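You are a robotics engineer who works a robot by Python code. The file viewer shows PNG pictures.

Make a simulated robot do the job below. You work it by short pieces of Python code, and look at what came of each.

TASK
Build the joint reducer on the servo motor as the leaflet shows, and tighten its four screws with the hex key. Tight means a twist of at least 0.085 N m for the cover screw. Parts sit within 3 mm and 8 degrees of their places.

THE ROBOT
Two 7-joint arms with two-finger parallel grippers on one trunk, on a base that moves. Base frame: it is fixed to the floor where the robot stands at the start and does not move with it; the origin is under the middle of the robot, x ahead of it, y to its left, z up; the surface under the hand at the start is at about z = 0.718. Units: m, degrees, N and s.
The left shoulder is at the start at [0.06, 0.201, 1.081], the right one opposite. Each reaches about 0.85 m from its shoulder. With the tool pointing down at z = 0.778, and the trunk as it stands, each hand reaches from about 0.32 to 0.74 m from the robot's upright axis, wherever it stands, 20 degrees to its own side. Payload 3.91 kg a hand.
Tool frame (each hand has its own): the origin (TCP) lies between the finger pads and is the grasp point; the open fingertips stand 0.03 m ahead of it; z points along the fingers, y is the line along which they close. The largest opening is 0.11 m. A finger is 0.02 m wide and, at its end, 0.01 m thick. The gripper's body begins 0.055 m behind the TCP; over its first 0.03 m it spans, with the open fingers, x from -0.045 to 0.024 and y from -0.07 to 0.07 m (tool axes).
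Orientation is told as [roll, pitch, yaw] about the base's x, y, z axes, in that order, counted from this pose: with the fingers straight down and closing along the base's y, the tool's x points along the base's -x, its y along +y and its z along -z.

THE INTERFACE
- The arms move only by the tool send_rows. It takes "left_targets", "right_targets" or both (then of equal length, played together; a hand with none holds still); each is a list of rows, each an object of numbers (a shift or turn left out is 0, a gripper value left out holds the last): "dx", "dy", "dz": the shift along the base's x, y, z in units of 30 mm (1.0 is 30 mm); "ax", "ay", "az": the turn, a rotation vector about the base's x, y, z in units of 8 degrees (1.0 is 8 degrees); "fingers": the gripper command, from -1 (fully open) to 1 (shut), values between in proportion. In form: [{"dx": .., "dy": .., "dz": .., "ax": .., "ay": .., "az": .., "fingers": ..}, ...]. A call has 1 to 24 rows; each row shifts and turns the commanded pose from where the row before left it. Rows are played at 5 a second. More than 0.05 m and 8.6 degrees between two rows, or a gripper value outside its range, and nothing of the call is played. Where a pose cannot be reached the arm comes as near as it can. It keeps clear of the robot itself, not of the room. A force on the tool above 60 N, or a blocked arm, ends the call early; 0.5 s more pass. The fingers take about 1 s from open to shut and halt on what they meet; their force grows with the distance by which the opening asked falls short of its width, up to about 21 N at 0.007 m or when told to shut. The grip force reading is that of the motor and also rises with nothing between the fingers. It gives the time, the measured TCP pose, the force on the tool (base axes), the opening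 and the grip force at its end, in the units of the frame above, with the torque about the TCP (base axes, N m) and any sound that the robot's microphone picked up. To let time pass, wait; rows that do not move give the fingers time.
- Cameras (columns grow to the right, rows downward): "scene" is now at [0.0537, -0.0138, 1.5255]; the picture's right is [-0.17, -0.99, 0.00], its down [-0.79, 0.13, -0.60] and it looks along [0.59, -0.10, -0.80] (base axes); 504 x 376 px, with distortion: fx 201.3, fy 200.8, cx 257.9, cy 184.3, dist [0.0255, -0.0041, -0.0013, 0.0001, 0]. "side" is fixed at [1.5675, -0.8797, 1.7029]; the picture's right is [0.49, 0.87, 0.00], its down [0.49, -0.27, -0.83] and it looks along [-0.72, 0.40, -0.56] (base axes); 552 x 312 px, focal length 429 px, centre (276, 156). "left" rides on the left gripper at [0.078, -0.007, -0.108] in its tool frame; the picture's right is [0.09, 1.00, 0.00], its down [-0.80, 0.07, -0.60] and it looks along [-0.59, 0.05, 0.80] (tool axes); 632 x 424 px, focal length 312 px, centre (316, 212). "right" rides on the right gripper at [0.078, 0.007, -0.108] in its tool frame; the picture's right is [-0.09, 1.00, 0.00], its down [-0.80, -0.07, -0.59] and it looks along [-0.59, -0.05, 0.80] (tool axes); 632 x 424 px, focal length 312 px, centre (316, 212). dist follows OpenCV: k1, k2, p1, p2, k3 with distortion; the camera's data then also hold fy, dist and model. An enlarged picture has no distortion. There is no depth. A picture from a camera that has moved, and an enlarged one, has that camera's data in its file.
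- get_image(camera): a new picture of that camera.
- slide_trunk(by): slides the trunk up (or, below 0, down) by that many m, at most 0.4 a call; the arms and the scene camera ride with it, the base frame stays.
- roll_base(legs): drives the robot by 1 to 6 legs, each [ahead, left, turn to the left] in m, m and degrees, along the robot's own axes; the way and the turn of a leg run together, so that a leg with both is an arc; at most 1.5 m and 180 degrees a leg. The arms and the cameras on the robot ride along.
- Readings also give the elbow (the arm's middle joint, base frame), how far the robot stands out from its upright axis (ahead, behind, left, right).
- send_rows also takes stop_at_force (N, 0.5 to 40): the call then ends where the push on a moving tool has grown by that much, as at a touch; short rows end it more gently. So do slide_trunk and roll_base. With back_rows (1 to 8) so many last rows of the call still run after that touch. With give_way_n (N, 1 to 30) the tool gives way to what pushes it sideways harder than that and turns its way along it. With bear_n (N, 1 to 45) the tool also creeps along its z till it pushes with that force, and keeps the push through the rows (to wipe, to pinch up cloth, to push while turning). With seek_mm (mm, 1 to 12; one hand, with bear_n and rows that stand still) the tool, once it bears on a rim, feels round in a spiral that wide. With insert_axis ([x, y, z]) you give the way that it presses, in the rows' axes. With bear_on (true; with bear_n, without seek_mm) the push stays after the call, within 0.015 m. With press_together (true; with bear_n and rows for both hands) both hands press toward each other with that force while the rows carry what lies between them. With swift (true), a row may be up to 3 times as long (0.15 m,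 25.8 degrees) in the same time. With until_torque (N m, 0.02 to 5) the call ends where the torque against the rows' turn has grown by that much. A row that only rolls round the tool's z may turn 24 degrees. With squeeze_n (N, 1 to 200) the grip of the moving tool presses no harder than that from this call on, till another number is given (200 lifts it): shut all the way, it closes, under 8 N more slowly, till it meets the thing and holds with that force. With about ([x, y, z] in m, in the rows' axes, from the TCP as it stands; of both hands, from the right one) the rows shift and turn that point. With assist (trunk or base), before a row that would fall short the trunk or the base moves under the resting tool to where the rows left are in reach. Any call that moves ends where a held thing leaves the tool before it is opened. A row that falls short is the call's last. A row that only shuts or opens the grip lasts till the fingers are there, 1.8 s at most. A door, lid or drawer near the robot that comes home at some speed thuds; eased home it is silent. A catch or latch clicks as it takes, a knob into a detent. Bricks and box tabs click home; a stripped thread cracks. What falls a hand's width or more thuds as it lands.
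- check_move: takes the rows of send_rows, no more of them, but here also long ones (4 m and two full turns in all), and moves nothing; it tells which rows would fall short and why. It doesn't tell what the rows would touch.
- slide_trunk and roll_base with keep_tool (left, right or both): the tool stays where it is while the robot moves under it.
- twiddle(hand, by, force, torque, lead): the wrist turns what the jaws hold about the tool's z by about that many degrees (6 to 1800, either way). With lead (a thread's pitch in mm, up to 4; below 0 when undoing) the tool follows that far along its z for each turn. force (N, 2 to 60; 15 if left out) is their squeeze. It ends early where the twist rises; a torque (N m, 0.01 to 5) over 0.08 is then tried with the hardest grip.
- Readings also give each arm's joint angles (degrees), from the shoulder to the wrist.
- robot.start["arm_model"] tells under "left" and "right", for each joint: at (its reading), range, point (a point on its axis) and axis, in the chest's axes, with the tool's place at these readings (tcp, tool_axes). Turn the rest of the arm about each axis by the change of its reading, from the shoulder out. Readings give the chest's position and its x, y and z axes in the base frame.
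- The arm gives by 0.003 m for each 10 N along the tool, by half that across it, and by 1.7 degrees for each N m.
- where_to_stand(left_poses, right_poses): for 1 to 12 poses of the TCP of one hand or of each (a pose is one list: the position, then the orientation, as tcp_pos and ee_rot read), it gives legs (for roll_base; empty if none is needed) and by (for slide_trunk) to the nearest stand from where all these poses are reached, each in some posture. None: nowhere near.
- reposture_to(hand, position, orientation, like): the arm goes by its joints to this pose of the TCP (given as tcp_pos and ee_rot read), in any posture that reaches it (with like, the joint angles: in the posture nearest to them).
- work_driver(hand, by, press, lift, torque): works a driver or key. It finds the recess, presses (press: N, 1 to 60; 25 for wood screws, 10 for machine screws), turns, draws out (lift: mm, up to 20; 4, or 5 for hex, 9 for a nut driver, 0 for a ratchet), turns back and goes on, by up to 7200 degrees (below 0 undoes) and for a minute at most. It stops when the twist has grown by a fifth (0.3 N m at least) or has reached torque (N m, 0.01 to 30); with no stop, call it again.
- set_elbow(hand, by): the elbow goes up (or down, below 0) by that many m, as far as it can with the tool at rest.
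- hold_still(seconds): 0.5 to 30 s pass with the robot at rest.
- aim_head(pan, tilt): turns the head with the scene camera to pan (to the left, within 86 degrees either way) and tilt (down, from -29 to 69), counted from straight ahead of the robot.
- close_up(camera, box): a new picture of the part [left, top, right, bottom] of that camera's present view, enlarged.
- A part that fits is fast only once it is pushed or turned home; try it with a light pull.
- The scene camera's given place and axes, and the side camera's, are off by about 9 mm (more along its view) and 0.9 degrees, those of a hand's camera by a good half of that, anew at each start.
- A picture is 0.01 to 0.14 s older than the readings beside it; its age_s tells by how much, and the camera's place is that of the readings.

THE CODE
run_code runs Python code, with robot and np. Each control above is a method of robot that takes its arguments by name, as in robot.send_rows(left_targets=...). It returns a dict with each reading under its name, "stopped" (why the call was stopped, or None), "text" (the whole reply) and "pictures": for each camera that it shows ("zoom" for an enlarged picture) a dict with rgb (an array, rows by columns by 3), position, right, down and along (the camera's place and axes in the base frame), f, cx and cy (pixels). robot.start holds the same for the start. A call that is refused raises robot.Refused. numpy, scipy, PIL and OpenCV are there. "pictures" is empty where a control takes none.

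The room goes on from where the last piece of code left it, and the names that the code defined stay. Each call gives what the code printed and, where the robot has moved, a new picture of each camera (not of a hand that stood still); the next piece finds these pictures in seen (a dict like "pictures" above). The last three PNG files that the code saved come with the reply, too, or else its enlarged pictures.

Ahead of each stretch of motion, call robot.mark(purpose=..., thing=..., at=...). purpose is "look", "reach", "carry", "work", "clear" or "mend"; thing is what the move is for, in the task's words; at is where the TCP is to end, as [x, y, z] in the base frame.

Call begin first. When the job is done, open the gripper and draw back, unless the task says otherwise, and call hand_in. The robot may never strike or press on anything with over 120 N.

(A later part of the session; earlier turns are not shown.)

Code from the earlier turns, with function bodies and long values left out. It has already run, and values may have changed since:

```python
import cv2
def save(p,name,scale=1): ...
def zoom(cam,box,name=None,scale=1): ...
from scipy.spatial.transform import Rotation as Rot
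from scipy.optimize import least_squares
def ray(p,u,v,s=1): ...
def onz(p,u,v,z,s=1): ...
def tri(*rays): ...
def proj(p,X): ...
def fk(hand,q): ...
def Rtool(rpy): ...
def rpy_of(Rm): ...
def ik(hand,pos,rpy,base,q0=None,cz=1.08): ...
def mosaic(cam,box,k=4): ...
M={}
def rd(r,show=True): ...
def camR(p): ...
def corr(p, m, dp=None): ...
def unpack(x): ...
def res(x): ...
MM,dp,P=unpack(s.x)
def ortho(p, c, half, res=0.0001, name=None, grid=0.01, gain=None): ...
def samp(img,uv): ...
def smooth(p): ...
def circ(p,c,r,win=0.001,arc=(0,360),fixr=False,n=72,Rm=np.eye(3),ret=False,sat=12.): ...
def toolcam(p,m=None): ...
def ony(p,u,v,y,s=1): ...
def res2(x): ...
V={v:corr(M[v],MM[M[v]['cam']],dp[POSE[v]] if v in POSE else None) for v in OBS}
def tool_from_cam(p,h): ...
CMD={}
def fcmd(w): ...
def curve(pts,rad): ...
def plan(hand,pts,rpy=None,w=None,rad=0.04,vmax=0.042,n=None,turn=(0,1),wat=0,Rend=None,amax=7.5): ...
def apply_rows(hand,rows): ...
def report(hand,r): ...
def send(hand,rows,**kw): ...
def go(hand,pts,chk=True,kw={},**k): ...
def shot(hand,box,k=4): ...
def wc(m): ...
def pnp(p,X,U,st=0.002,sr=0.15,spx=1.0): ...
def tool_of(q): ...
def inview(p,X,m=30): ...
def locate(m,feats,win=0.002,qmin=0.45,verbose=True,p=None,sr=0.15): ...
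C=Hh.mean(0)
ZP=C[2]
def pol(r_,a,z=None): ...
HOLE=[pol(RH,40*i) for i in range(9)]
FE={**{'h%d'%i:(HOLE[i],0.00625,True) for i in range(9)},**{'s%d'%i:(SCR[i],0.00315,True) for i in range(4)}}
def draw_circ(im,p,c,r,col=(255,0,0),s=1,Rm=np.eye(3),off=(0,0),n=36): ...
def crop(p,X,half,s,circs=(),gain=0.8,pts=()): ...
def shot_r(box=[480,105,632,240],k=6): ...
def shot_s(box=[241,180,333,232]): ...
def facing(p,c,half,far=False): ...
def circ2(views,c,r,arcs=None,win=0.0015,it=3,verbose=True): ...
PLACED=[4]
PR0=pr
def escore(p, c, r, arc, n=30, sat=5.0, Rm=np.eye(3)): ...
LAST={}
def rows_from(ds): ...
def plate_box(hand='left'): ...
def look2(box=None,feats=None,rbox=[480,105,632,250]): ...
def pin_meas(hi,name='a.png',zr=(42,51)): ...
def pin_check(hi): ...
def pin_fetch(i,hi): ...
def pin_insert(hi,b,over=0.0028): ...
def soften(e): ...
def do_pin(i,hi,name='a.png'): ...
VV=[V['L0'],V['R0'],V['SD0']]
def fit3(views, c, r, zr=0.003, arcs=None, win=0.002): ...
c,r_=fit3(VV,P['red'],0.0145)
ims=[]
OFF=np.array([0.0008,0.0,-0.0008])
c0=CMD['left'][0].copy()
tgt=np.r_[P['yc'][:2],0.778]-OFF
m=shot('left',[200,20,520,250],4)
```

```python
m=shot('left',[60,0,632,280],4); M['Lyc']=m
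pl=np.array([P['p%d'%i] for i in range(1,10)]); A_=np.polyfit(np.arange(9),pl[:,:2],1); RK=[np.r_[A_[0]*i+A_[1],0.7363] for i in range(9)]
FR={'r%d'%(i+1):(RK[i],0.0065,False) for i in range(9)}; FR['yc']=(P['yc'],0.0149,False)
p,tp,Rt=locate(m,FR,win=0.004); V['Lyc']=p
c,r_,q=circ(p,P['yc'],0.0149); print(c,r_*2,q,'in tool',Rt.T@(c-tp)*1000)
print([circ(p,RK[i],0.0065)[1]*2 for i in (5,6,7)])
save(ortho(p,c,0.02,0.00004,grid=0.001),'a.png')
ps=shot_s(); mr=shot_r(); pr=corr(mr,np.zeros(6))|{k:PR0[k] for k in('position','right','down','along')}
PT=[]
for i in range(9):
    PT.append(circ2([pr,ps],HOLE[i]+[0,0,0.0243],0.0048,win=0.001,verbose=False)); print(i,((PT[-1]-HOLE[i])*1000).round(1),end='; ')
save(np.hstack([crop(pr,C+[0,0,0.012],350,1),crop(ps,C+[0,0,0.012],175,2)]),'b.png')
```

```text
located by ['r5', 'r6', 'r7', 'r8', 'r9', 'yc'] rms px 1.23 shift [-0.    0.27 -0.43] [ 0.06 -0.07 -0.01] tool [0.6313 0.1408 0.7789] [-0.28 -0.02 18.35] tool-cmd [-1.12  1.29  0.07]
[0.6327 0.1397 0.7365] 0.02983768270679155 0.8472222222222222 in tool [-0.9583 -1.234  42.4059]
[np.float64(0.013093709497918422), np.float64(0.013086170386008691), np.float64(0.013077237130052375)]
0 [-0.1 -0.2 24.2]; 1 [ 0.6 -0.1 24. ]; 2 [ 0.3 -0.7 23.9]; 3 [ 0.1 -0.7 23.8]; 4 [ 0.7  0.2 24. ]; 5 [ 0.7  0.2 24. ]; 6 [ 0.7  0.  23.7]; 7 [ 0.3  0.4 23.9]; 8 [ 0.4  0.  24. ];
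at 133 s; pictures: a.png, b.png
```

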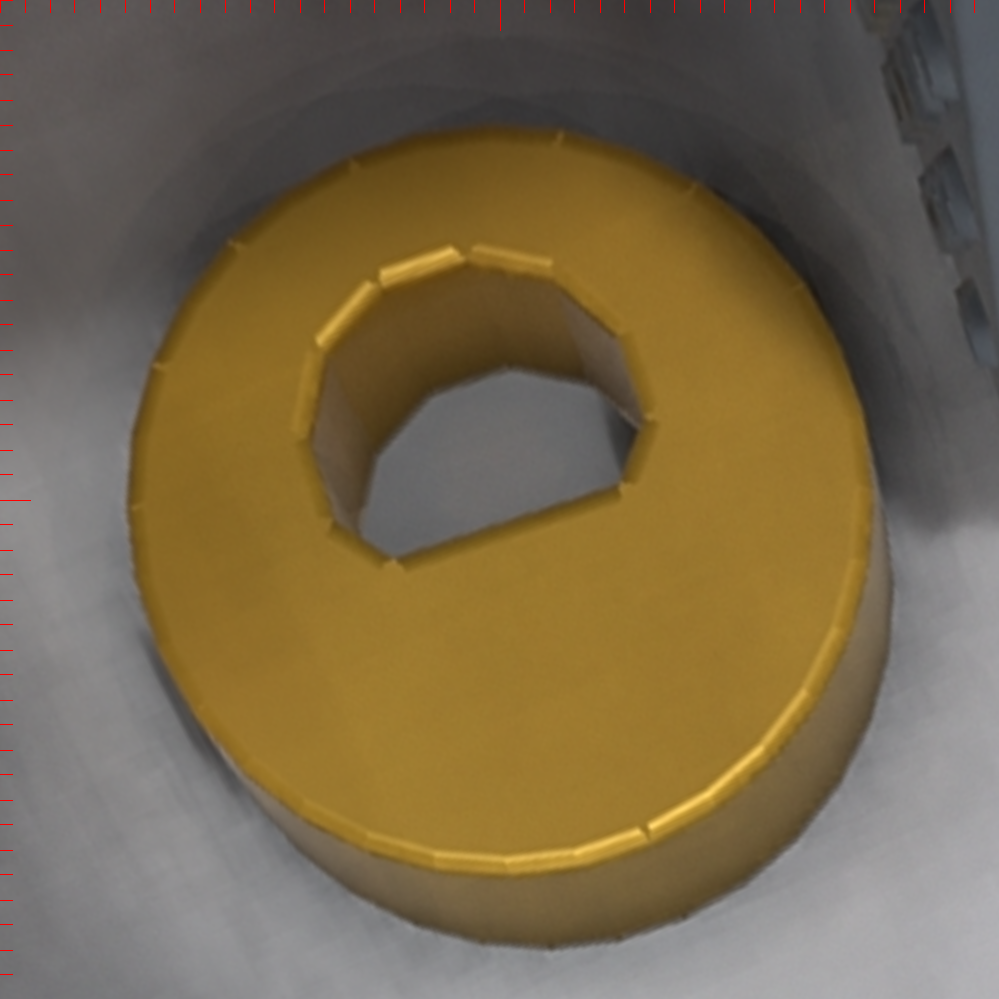

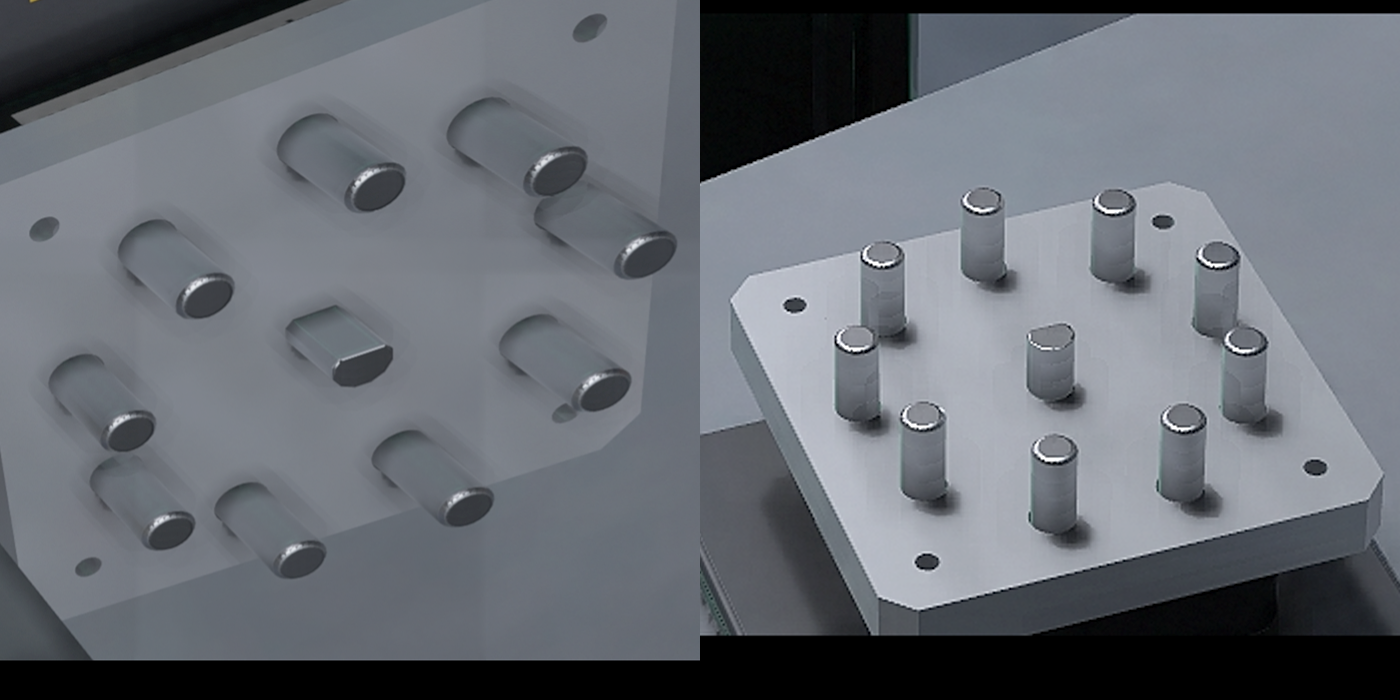

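```python
P['yc']=np.array([0.6332,0.1398,0.7355])
e=soften((P['yc']-tp)[:2]); c0=CMD['left'][0].copy(); dz=0.7580-tp[2]
r=send('left',plan('left',[c0+np.r_[e,dz*0.4],c0+np.r_[e,dz]],rad=0.004,n=5)+[dict(),dict(fingers=1.0)])
m=shot('left',[60,0,632,280],4); FR.pop('yc'); p,tp,Rt=locate(m,FR,win=0.004); V['Lyc2']=p
c,r_,q=circ(p,np.r_[tp[:2],0.7355],0.015,win=0.003); print(c,r_*2,q,'in tool',Rt.T@(c-tp)*1000)
save(ortho(p,c,0.02,0.00005,grid=0.001),'a.png')
```

```text
t=134.6 left cmd [0.6336 0.1389 0.7579] tcp-cmd [-1.2  1.3  1.6]  rot [-0.1, 0.0, 18.3] F [0.0, -0.9, 7.6] T [-0.06, -0.01, 0.07] open 0.0293 21.3 | stopped: None
    ["left joints allow a turn about the tool's z of: [210.0, -220.0]"]
located by ['r5', 'r6', 'r7', 'r8', 'r9'] rms px 0.09 shift [ 1.04  0.24 -0.15] [ 0.   -0.01  0.05] tool [0.6347 0.1399 0.7595] [ 0.03 -0.15 18.44] tool-cmd [1.06 1.01 1.53]
[0.6334 0.1395 0.7355] 0.029991912137773833 0.7222222222222222 in tool [ 1.4297  0.0654 23.9636]
at 135 s; pictures: scene, left, side, a.png
```

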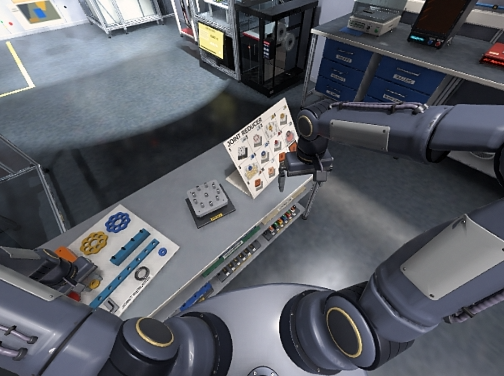

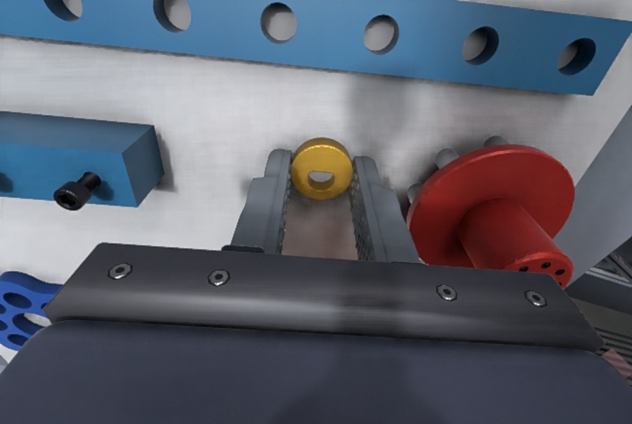

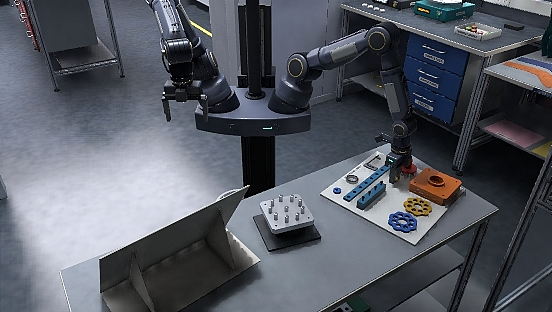

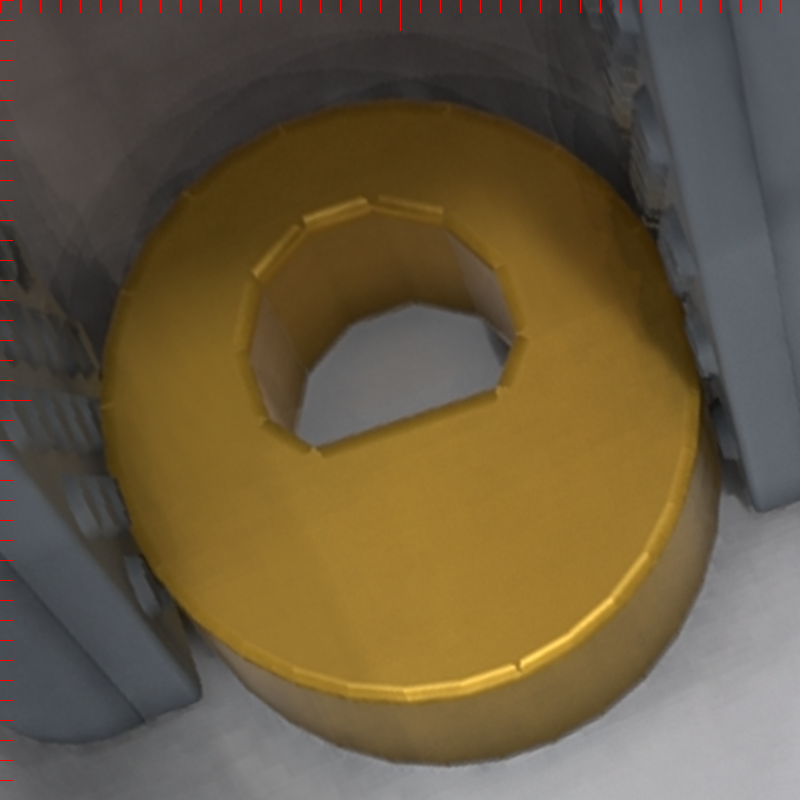

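```python
OFF=np.array([0.0010,0.0,-0.0006])
yaw=-8.7; Rg=Rtool((0,0,yaw))
tgt=np.r_[(C-Rg@[-0.0016,0,0])[:2],0.856]-OFF
c0=CMD['left'][0].copy()
robot.mark(purpose='carry',thing='yellow cam',at=[tgt[0],tgt[1],0.828])
rows=plan('left',[[c0[0],c0[1],0.885],[tgt[0],tgt[1],0.89],tgt],rad=[0.07,0.028,0],vmax=0.048,rpy=(0,0,yaw),turn=(0.2,0.85))
print(len(rows))
r=send('left',rows+rows_from([[0,0,-0.003],[0,0,-0.002],[0,0,-0.001]]))
FS={k:v for k,v in FE.items() if k[0]=='s'}
FS.update({'t%d'%i:(np.r_[PT[i][:2]-[0.0002,0],ZP+0.024],0.0048,False) for i in range(9)})
m=shot('left',plate_box(),4); p,tp,Rt=locate(m,{k:v for k,v in FS.items() if k[0]=='s'},win=0.0035,qmin=0.6); save(m,'a.png')
mr=shot_r(); pr=corr(mr,np.zeros(6))|{k:PR0[k] for k in('position','right','down','along')}; ps=shot_s()
save(np.hstack([crop(pr,C+[0,0,0.02],175,4),crop(ps,C+[0,0,0.02],100,7)]),'b.png')
```

```text
20
t=139.9 left cmd [ 0.6575 -0.3473  0.8506] tcp-cmd [-0.4  0.9  0. ]  rot [0.1, 0.0, -8.9] F [0.5, -0.1, 0.2] T [0.03, 0.0, 0.01] open 0.0291 21.1 | stopped: None
    ["left joints allow a turn about the tool's z of: [230.0, -170.0]"]
located by ['s0', 's3'] rms px 0.10 shift [ 1.15 -1.01  1.2 ] [-0.01 -0.02 -0.06] tool [ 0.6583 -0.3482  0.8507] [ 0.06  0.1  -8.89] tool-cmd [ 0.8  -0.93  0.08]
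at 140 s; pictures: scene, left, side, a.png
```

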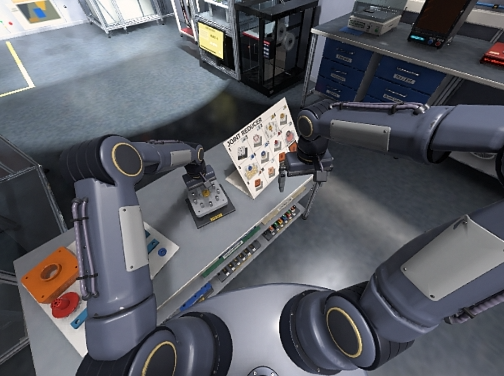

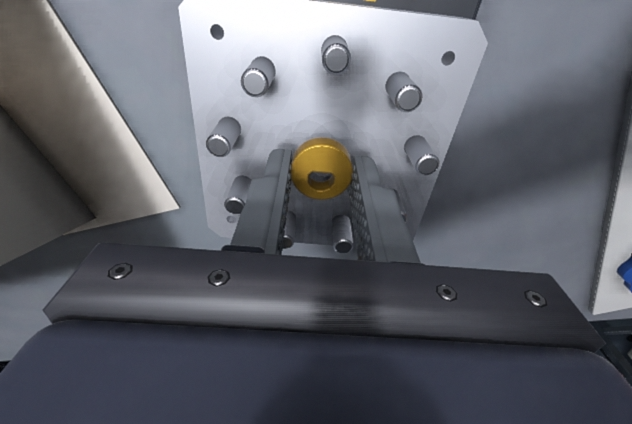

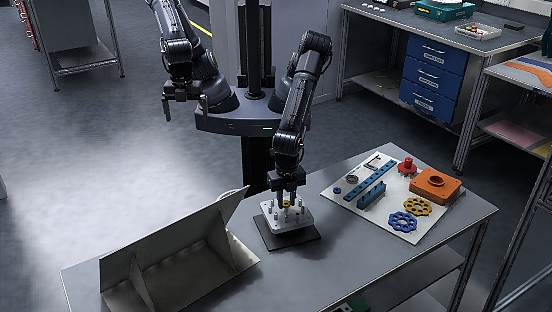

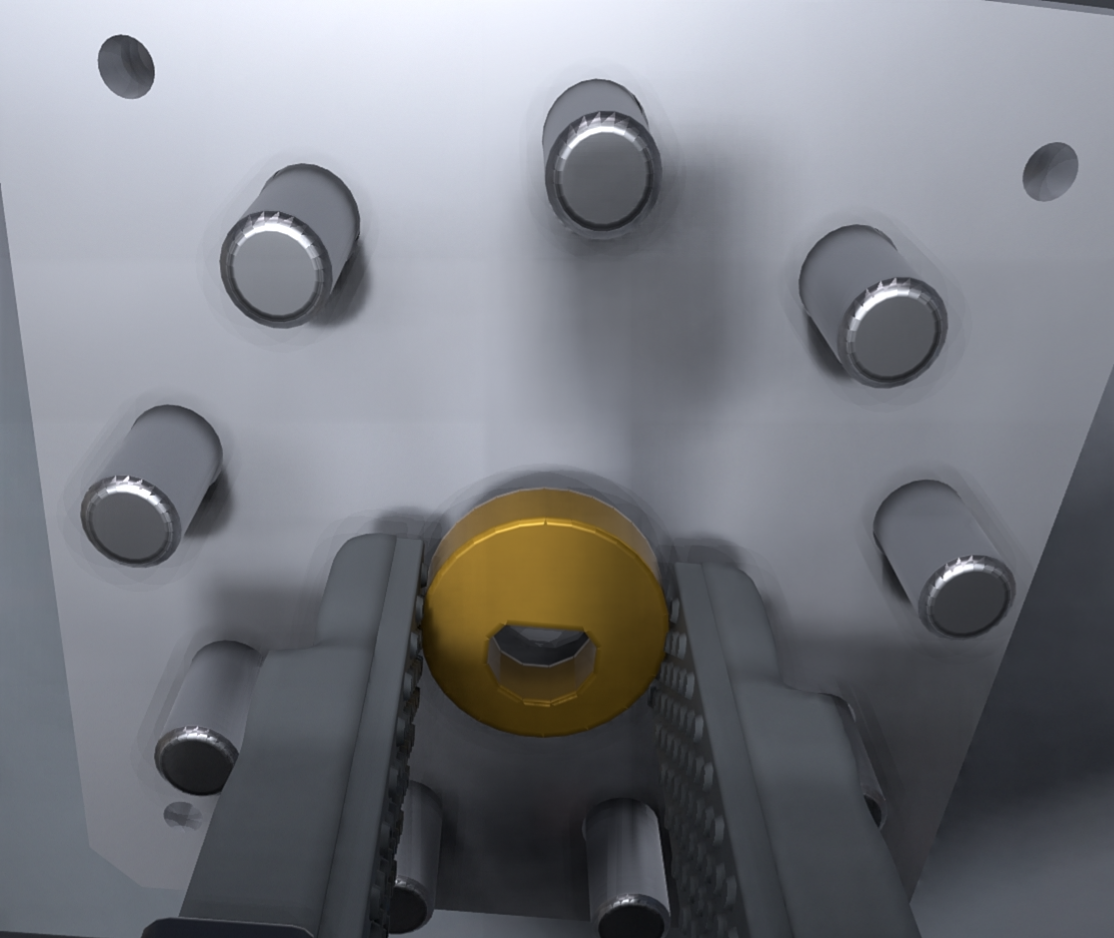

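```python
# fix the pin tops as further landmarks
for i in (0,1,2,7,8):
    c=circ2([p,pr],np.r_[PT[i][:2],ZP+0.024],0.0048,win=0.0008,verbose=False); c1,r1,q1=circ(p,np.r_[PT[i][:2],ZP+0.024],0.0048,win=0.0008); print(i,((c-HOLE[i])*1000).round(2),((c1-HOLE[i])*1000).round(2),round(r1*2000,2),round(q1,2))
ct=circ2([p,pr],tp+Rt@[0.0014,0,0.024],0.0149,arcs=[None,(20,200)],win=0.001)
c1,r1,q1=circ(p,ct,0.015,win=0.0005); print('cam top in tool',Rt.T@(ct-tp)*1000,r1*2,q1)
cb=circ2([p,pr],ct-[0,0,0.0077],0.015,arcs=[facing(p,ct,50),(130,230)],win=0.001); print('cam bottom in tool',Rt.T@(cb-tp)*1000)
o=ortho(p,np.r_[C[:2],ct[2]],0.02,0.00005,grid=0.001)
cv2.circle(o,(400,400),int(0.0066/0.00005),(255,0,0),1); cv2.circle(o,(400,400),2,(255,0,0),-1)
cs=[(ct,0.0149),(cb,0.015,(0,255,0)),(C+[0,0,0.0174],0.006,(0,0,255))]
save(np.hstack([o,crop(pr,C+[0,0,0.022],100,4,cs)]),'a.png')
```

```text
0 [-0.21 -0.21 24.28] [-0.24 -0.12 24.  ] 8.58 0.82
1 [ 0.14  0.06 24.18] [ 0.21 -0.2  24.  ] 8.6 0.75
2 [-0.31 -0.43 24.9 ] [ 0.12 -0.24 24.  ] 8.7 0.88
7 [ 0.13  0.4  24.04] [ 0.13  0.48 24.  ] 9.63 0.89
8 [-0.55 -0.58 24.91] [-0.04 -0.01 24.  ] 8.67 0.85
circ2 [ 0.6572 -0.3478  0.8263] miss mm [0.13 0.13] [0.58, 0.75]
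cam top in tool [ 1.1393  0.2016 24.3752] 0.030026906945968112 0.6944444444444444
circ2 [ 0.6573 -0.3478  0.8173] miss mm [0.08 0.08] [0.89, 0.62]
cam bottom in tool [ 0.9793  0.1579 33.4345]
at 140 s; pictures: a.png
```

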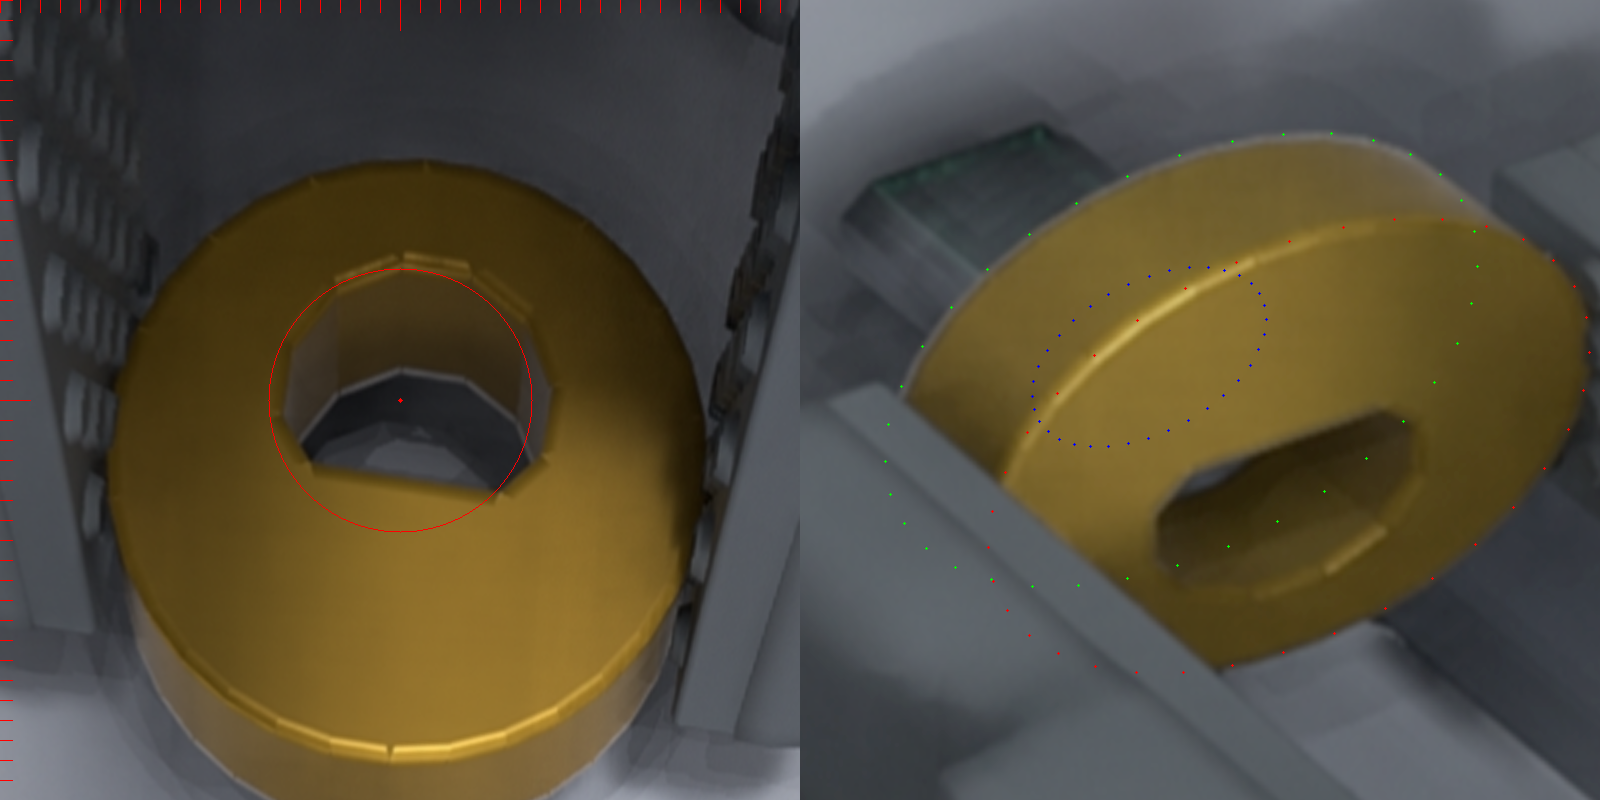

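```python
robot.mark(purpose='work',thing='yellow cam',at=[tp[0],tp[1],0.8295])
rows=rows_from([[0,0.0003,-0.001],[-0.0001,0.0002,-0.0012],[0,0,-0.0012],[0,0,-0.0012],[0,0,-0.0015],[0,0,-0.003],[0,0,-0.004],[0,0,-0.004],[0,0,-0.003],[0,0,-0.002],[0,0,-0.001]])
rows[0]['az']=-0.5/8; rows[1]['az']=-0.4/8
r=send('left',rows+[dict(),dict()],stop_at_force=10)
FS={k:v for k,v in FE.items() if k[0]=='s'}
def look2(fe=None,box=None,rbox=[480,105,632,250],side=False):
    m=shot('left',box or plate_box(),4); p,tp,Rt=locate(m,fe or FS,win=0.0035,qmin=0.6)
    mr=shot_r(rbox); pr=corr(mr,np.zeros(6))|{k:PR0[k] for k in('position','right','down','along')}
    return p,pr,tp,Rt
p,pr,tp,Rt=look2()
ct=circ2([p,pr],tp+Rt@[0.0011,0,0.0244],0.0149,arcs=[None,(20,200)],win=0.001); print('cam top - C',(ct-C)*1000,'in tool',Rt.T@(ct-tp)*1000)
save(np.hstack([ortho(p,np.r_[C[:2],ct[2]],0.02,0.00005,grid=0.001),crop(pr,C+[0,0,0.012],100,4)]),'a.png')
```

```text
t=142.7 left cmd [ 0.6574 -0.3468  0.8275] tcp-cmd [-1.8  0.3 -0.6]  rot [0.0, 0.2, -9.7] F [0.3, 0.0, 1.9] T [-0.01, -0.02, 0.0] open 0.0291 21.5 | stopped: None
    ["left joints allow a turn about the tool's z of: [230.0, -170.0]"]
located by ['s0', 's3'] rms px 0.06 shift [ 1.72 -0.99 -0.08] [-0.02 -0.02  0.04] tool [ 0.6585 -0.3471  0.8288] [-0.01  0.01 -9.73] tool-cmd [ 1.11 -0.31  1.29]
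circ2 [ 0.6573 -0.3468  0.8046] miss mm [0.08 0.08] [0.43, 0.67]
cam top - C [-2.8059  0.7641  8.7533] in tool [ 1.2684  0.1193 24.1524]
at 143 s; pictures: scene, left, side, a.png
```

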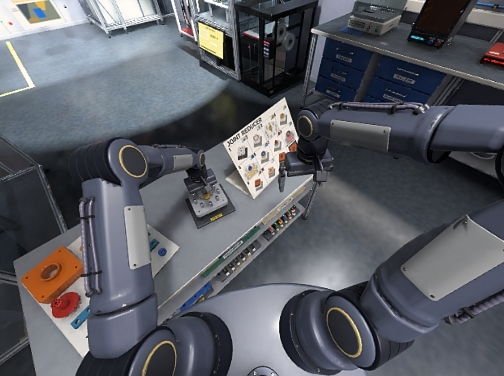

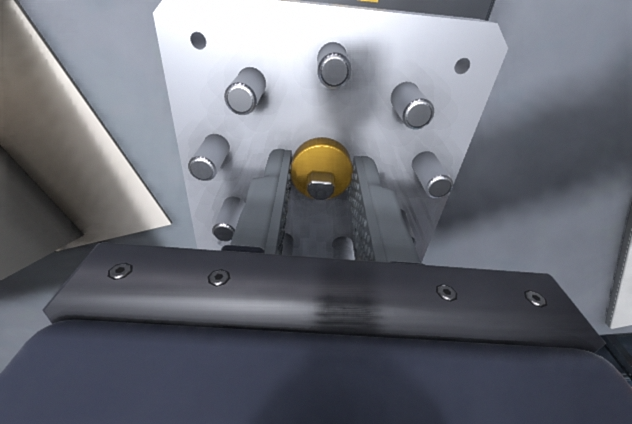

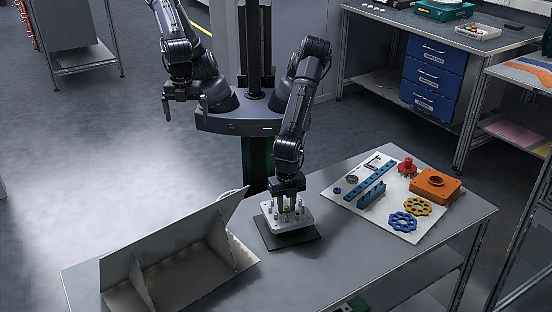

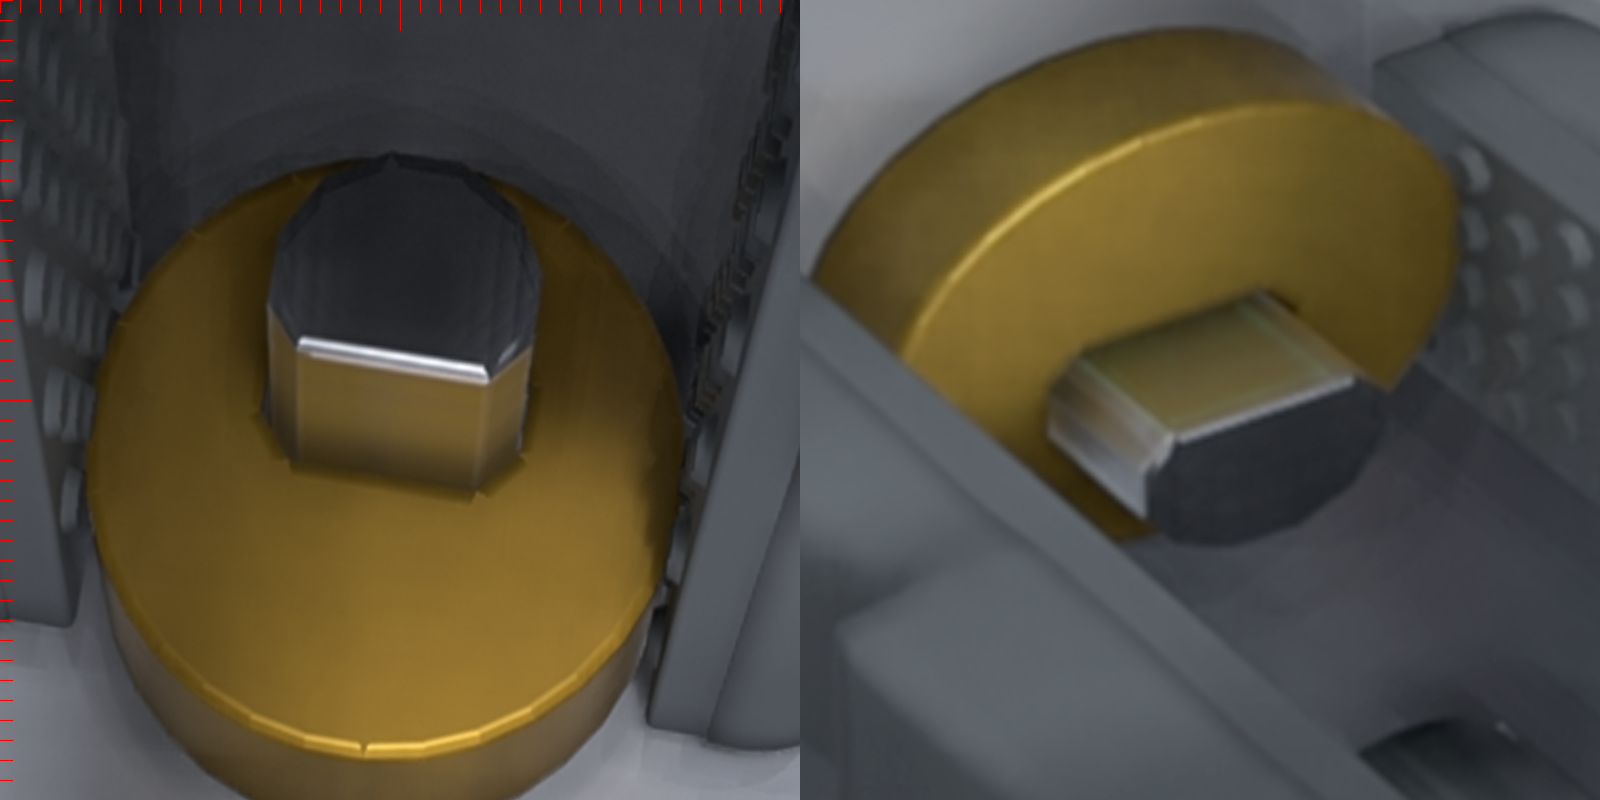

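```python
def disc_fit(p,c,a0,win=0.001,Rm=np.eye(3),verbose=True):
    c=np.array(c,float); pts=[];ks=[]
    c1,r1,q1=circ(p,c,0.01535,win=win,Rm=Rm)
    for k in range(8):
        a=np.radians(a0+45*k); x=c1+Rm@np.array([np.cos(a),np.sin(a),0])*0.029
        if not inview(p,x,40): continue
        cc,rr,q=circ(p,x,0.0085,win=0.001,Rm=Rm)
        if q>0.55: pts.append(Rm.T@(cc-c1)); ks.append(k)
    pts=np.array(pts); ks=np.array(ks)
    f=lambda x:(pts[:,:2]-x[:2]-x[2]*np.stack([np.cos(np.radians(x[3]+45*ks)),np.sin(np.radians(x[3]+45*ks))],1)).ravel()*1000
    s=least_squares(f,[0,0,0.029,a0],x_scale=[.001,.001,.001,1])
    if verbose: print('disc centre',c1+Rm@np.r_[s.x[:2],0],'bore',round(r1*2000,2),round(q1,2),'hole circle',round(s.x[2]*1000,2),'angle',round(s.x[3],2),'n',ks,'rms',np.sqrt((s.fun**2).mean()).round(3))
    return c1+Rm@np.r_[s.x[:2],0],s.x[3],s.x[2]
yd,ya,_=disc_fit(V['L0'],np.r_[P['yd'][:2],0.7355],18.3); bd,ba,_=disc_fit(V['L1b'],np.r_[P['bd'][:2],0.7355],18.3)
# profile
def profile(p,c,a0):
    th=np.radians(np.arange(0,360,2.5)); rs=np.arange(0.039,0.052,0.0001); e=np.stack([np.cos(th),np.sin(th),0*th],1)
    I=samp(smooth(p),proj(p,c+e[:,None,:]*rs[None,:,None])); g=np.linalg.norm(I[:,4:]-I[:,:-4],axis=-1); return np.degrees(th),rs[2:-2][g.argmax(1)]
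th,rr=profile(V['L0'],yd,ya); sel=(th<80)|(th>300)
print([(t,round(x*1000,1)) for t,x in zip(th[sel],rr[sel])])
```

```text
disc centre [0.7989 0.1024 0.7355] bore 31.07 0.96 hole circle 29.23 angle 18.29 n [0 1 2 3 4 5 6 7] rms 0.029
disc centre [0.8326 0.0021 0.7355] bore 31.0 0.88 hole circle 29.15 angle 18.36 n [0 1 2 3 4 5 6 7] rms 0.038
[(np.float64(0.0), np.float64(48.2)), (np.float64(2.5), np.float64(48.1)), (np.float64(5.0), np.float64(47.3)), (np.float64(7.499999999999999), np.float64(46.2)), (np.float64(10.0), np.float64(45.0)), (np.float64(12.5), np.float64(43.7)), (np.float64(14.999999999999998), np.float64(43.0)), (np.float64(17.5), np.float64(42.9)), (np.float64(20.0), np.float64(43.0)), (np.float64(22.5), np.float64(43.3)), (np.float64(25.0), np.float64(44.8)), (np.float64(27.5), np.float64(45.3)), (np.float64(29.999999999999996), np.float64(47.1)), (np.float64(32.5), np.float64(47.4)), (np.float64(35.0), np.float64(48.2)), (np.float64(37.5), np.float64(48.3)), (np.float64(40.0), np.float64(48.6)), (np.float64(42.5), np.float64(48.5)), (np.float64(45.0), np.float64(48.2)), (np.float64(47.5), np.float64(47.7)), (np.float64(50.0), np.float64(46.9)), (np.float64(52.50000000000001), np.float64(46.3)), (np.float64(55.0), np.float64(46.4)), (np.float64(57.5), np.float64(46.1)), (np.float64(59.99999999999999), np.float64(45.1)), (np.float64(62.50000000000001), np.float64(44.4)), (np.float64(65.0), np.float64(43.4)), (np.float64(67.5), np.float64(43.2)), (np.float64(70.0), np.float64(44.1)), (np.float64(72.5), np.float64(45.3)), (np.float64(75.0), np.float64(46.5)), (np.float64(77.5), np.float64(47.4)), (np.float64(302.5), np.float64(47.5)), (np.float64(305.0), np.float64(47.9)), (np.float64(307.5), np.float64(48.3)), (np.float64(310.0), np.float64(48.6)), (np.float64(312.5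), np.float64(48.6)), (np.float64(315.0), np.float64(48.4)), (np.float64(317.5), np.float64(48.0)), (np.float64(320.0), np.float64(47.2)), (np.float64(322.5), np.float64(46.1)), (np.float64(325.0), np.float64(45.2)), (np.float64(327.5), np.float64(44.0)), (np.float64(330.0), np.float64(43.0)), (np.float64(332.50000000000006), np.float64(42.8)), (np.float64(335.0), np.float64(42.9)), (np.float64(337.5), np.float64(43.3)), (np.float64(340.0), np.float64(44.2)), (np.float64(342.5), np.float64(45.5)), (np.float64(345.0), np.float64(46.6)), (np.float64(347.5), np.float64(47.6)), (np.float64(350.0), np.float64(48.0)), (np.float64(352.5), np.float64(48.6)), (np.float64(355.0), np.float64(48.8)), (np.float64(357.5), np.float64(48.7))]
at 143 s; pictures: none, as the robot has not moved
```

```python
P['yd']=yd; P['bd']=bd
c0=CMD['left'][0].copy()
robot.mark(purpose='clear',thing='yellow cam',at=[c0[0],c0[1],0.88])
send('left',[dict(fingers=fcmd(0.040))])
yaw=-47.0; Rg=Rtool((0,0,yaw)); want=np.r_[(yd-Rg@[-0.0061,0,0])[:2],0.7775]
tgt=want-OFF
robot.mark(purpose='reach',thing='yellow disc',at=[want[0],want[1],0.759])
rows=plan('left',[[c0[0],c0[1],0.895],[tgt[0],tgt[1],0.87],tgt+[0,0,0.005]],rad=[0.03,0.06,0],vmax=0.048,rpy=(0,0,yaw),w=0.11,wat=0.3,turn=(0.25,0.85))+rows_from([[0,0,-0.003],[0,0,-0.002]])
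print(len(rows),robot.check_move(left_targets=rows)['text'])
r=send('left',rows)
m=shot('left',[120,20,632,265],4); M['Lyd']=m; save(m['rgb'][:,:2000],'a.png')
```

```text
t=143.5 left cmd [ 0.6574 -0.3468  0.8275] tcp-cmd [-1.8  0.5 -0.6]  rot [0.0, 0.2, -9.7] F [0.2, 0.9, 2.7] T [-0.04, -0.03, 0.01] open 0.0395 0.1 | stopped: None
    ["left joints allow a turn about the tool's z of: [230.0, -170.0]"]
22 every row is in reach
t=148.8 left cmd [0.7938 0.1069 0.7781] tcp-cmd [-2.   0.  -0.7]  rot [0.0, 0.0, -47.1] F [-0.5, -0.6, -0.5] T [0.0, -0.02, -0.03] open 0.1097 0.1 | stopped: None
    ["left joints allow a turn about the tool's z of: [130.0, -250.0]"]
at 149 s; pictures: scene, left, side, a.png
```

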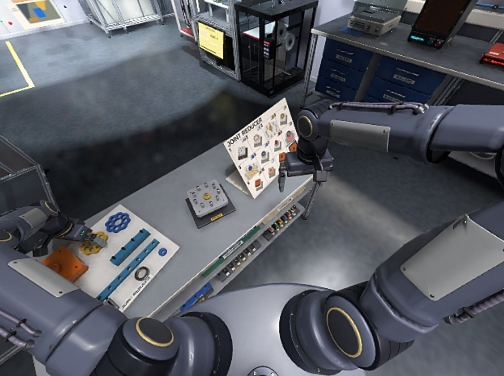

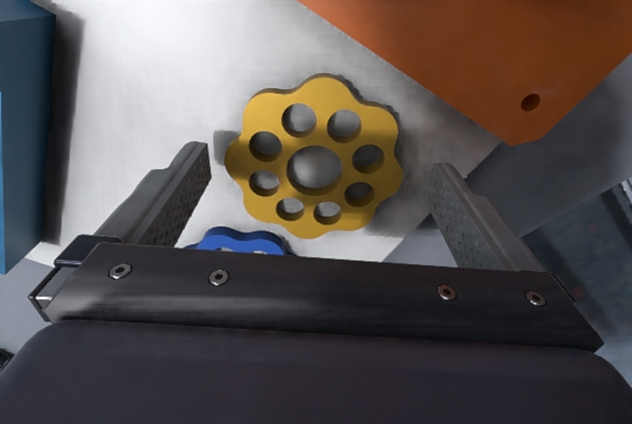

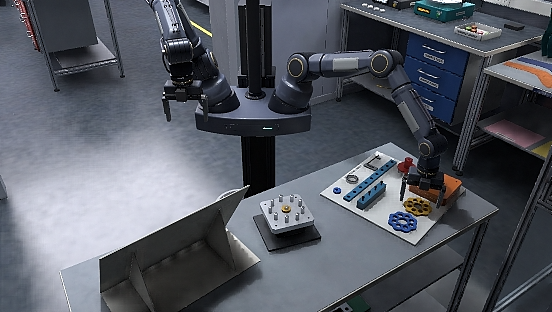

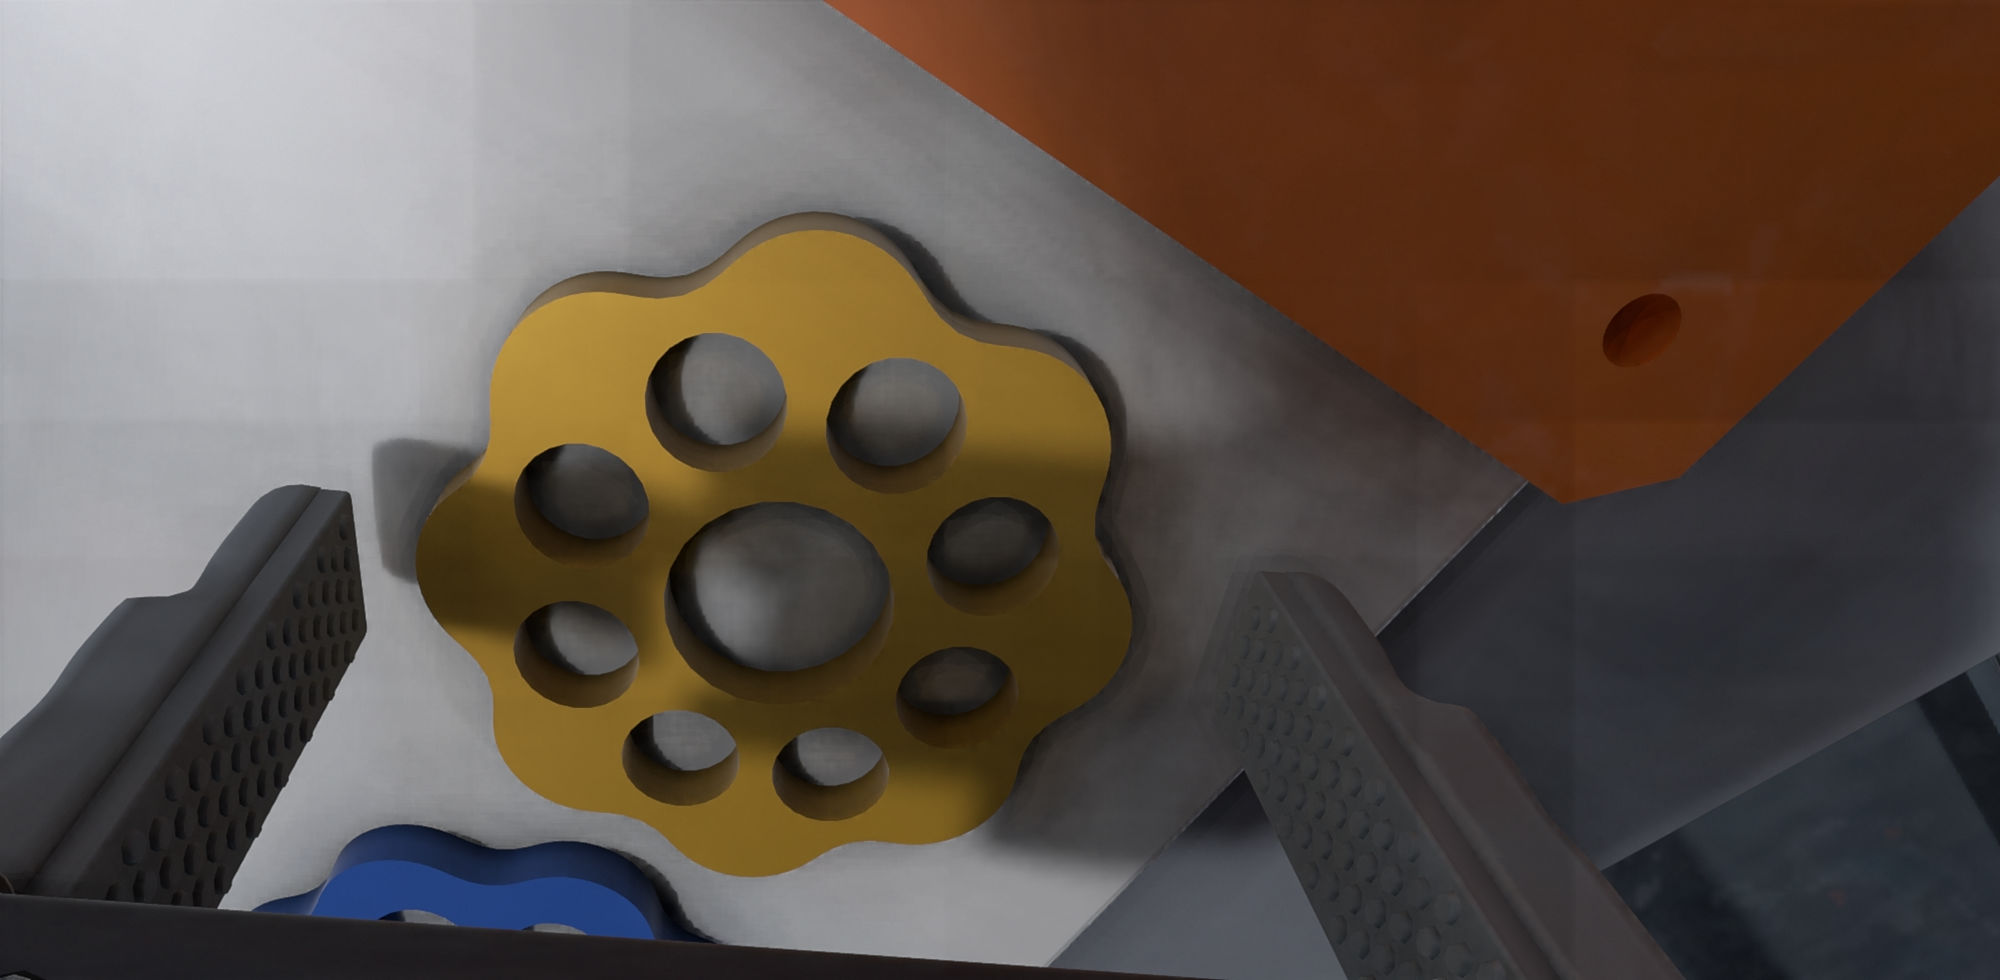

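```python
RD=0.0292
def disc_feats(c,a0,Rm=np.eye(3)):
    f={'d%d'%k:(c+Rm@np.array([np.cos(np.radians(a0+45*k)),np.sin(np.radians(a0+45*k)),0])*RD,0.00855,False) for k in range(8)}; f['dc']=(c,0.0155,False); return f
p,tp,Rt=locate(m,disc_feats(yd,18.3),win=0.004,qmin=0.6)
print('disc in tool',Rt.T@(yd-tp)*1000)
```

```text
located by ['d0', 'd1', 'd2', 'd3', 'd4', 'd5', 'd6', 'd7', 'dc'] rms px 0.13 shift [ 1.15  2.42 -1.06] [0.03 0.02 0.11] tool [0.796  0.1095 0.7762] [  0.03   0.05 -47.16] tool-cmd [ 2.21  2.61 -1.92]
disc in tool [-7.2312 -2.6662 40.6701]
at 149 s; pictures: none, as the robot has not moved
```

```python
d=Rt@(Rt.T@(yd-tp)-np.array([-0.0061,0,0.0250])); e=soften(d[:2]); c0=CMD['left'][0].copy()
r=send('left',plan('left',[c0+np.r_[e,d[2]*0.4],c0+np.r_[e,d[2]]],rad=0.004,n=5)+[dict()])
m=shot('left',[190,60,450,265],4); p,tp,Rt=locate(m,disc_feats(yd,18.3),win=0.004,qmin=0.6)
print('disc in tool',Rt.T@(yd-tp)*1000); save(m,'a.png',0.6)
```

```text
t=150.3 left cmd [0.7929 0.105  0.7624] tcp-cmd [-0.6 -0.1 -0. ]  rot [0.0, 0.0, -47.1] F [-0.1, -0.3, -0.1] T [0.03, 0.02, 0.03] open 0.1097 0.1 | stopped: None
    ["left joints allow a turn about the tool's z of: [130.0, -250.0]"]
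located by ['d0', 'd1', 'd2', 'd3', 'd4', 'd5', 'd6', 'd7', 'dc'] rms px 0.22 shift [ 3.21  1.4  -1.59] [0.05 0.05 0.07] tool [0.7954 0.1065 0.7605] [  0.13   0.01 -47.12] tool-cmd [ 2.46  1.5  -1.9 ]
disc in tool [-5.3988 -0.2142 25.0219]
at 150 s; pictures: scene, left, side, a.png
```

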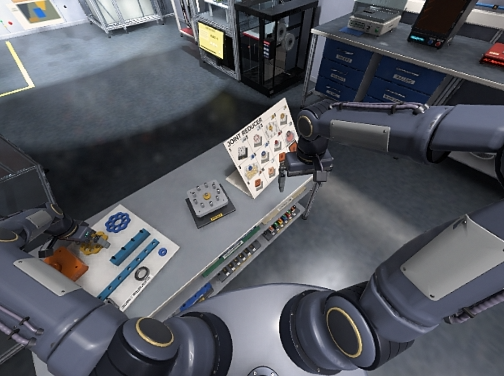

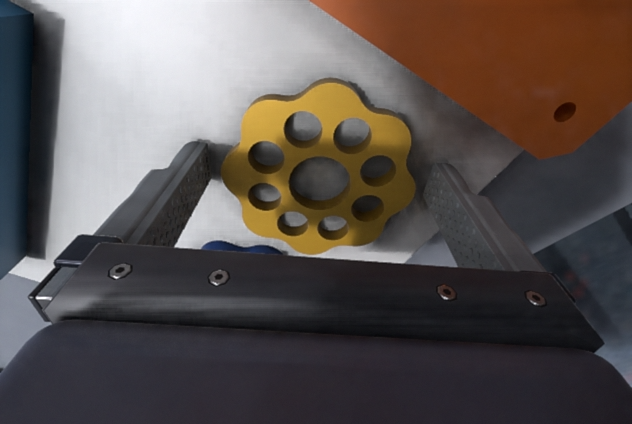

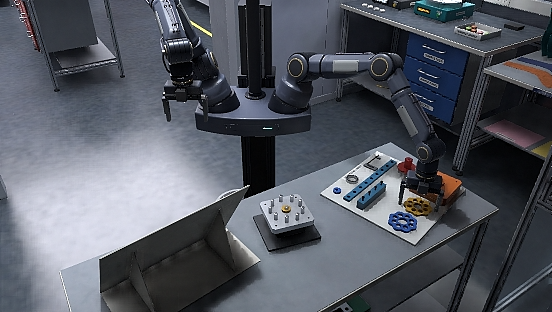

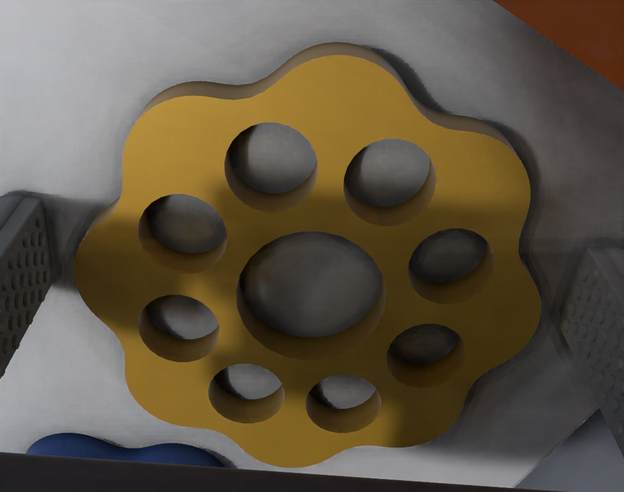

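```python
d=Rt@np.array([0.00045,0,0])
r=send('left',rows_from([d])+[dict(),dict(fingers=1.0)])
def disc_inhand(m,xt,ang,win=0.0015):
    # disc pose in the tool frame from its holes; xt: centre guess, ang: hole angle in tool frame
    tc=toolcam(m); smooth(tc); c=np.array(xt,float); Rm=np.diag([1.,-1,-1]); Rm=Rot.from_euler('z',ang,degrees=True).as_matrix()@Rm
    loc=np.array([[RD*np.cos(np.radians(45*k)),RD*np.sin(np.radians(45*k)),0] for k in range(8)]+[[0,0,0]]); rad=[0.00855]*8+[0.0155]
    for it in range(3):
        X=[];U=[]
        for l,r0 in zip(loc,rad):
            x=c+Rm@l
            if not inview(tc,x,40): continue
            cc,rr,q=circ(tc,x,r0,win=win if it==0 else 0.0005,Rm=Rm)
            if q>0.55: X.append(l);U.append(proj(tc,cc))
        X=np.array(X);U=np.array(U)
        f=lambda x:(proj(tc,c+x[:3]+X@(Rot.from_rotvec(x[3:]).as_matrix()@Rm).T)-U).ravel()
        s=least_squares(f,np.zeros(6),x_scale=0.001,loss='soft_l1',f_scale=0.5); c=c+s.x[:3]; Rm=Rot.from_rotvec(s.x[3:]).as_matrix()@Rm
    print('disc in tool',(c*1000).round(2),'normal',Rm[:,2].round(4),'hole angle',np.degrees(np.arctan2(Rm[1,0],Rm[0,0])).round(2),'n',len(X),'rms',np.sqrt((s.fun**2).mean()).round(2))
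    return c,Rm
v=Rt.T@np.array([np.cos(np.radians(18.3)),np.sin(np.radians(18.3)),0]); ANG=np.degrees(np.arctan2(v[1],v[0])); print(ANG)
m=shot('left',[190,60,450,265],4); DC,DR=disc_inhand(m,[-0.006,0,0.025],ANG); save(m,'a.png',0.6)
```

```text
t=151.9 left cmd [0.7926 0.1053 0.7624] tcp-cmd [-1.9 -0.6  0.5]  rot [-0.1, 0.1, -47.1] F [-0.9, -0.1, 1.4] T [0.1, -0.07, 0.01] open 0.096 21.0 | stopped: None
    ["left joints allow a turn about the tool's z of: [130.0, -250.0]"]
114.58196993852123
disc in tool [-6.27  0.11 26.08] normal [ 0.0061 -0.0003 -1.    ] hole angle 114.59 n 9 rms 0.07
at 152 s; pictures: scene, left, side, a.png
```

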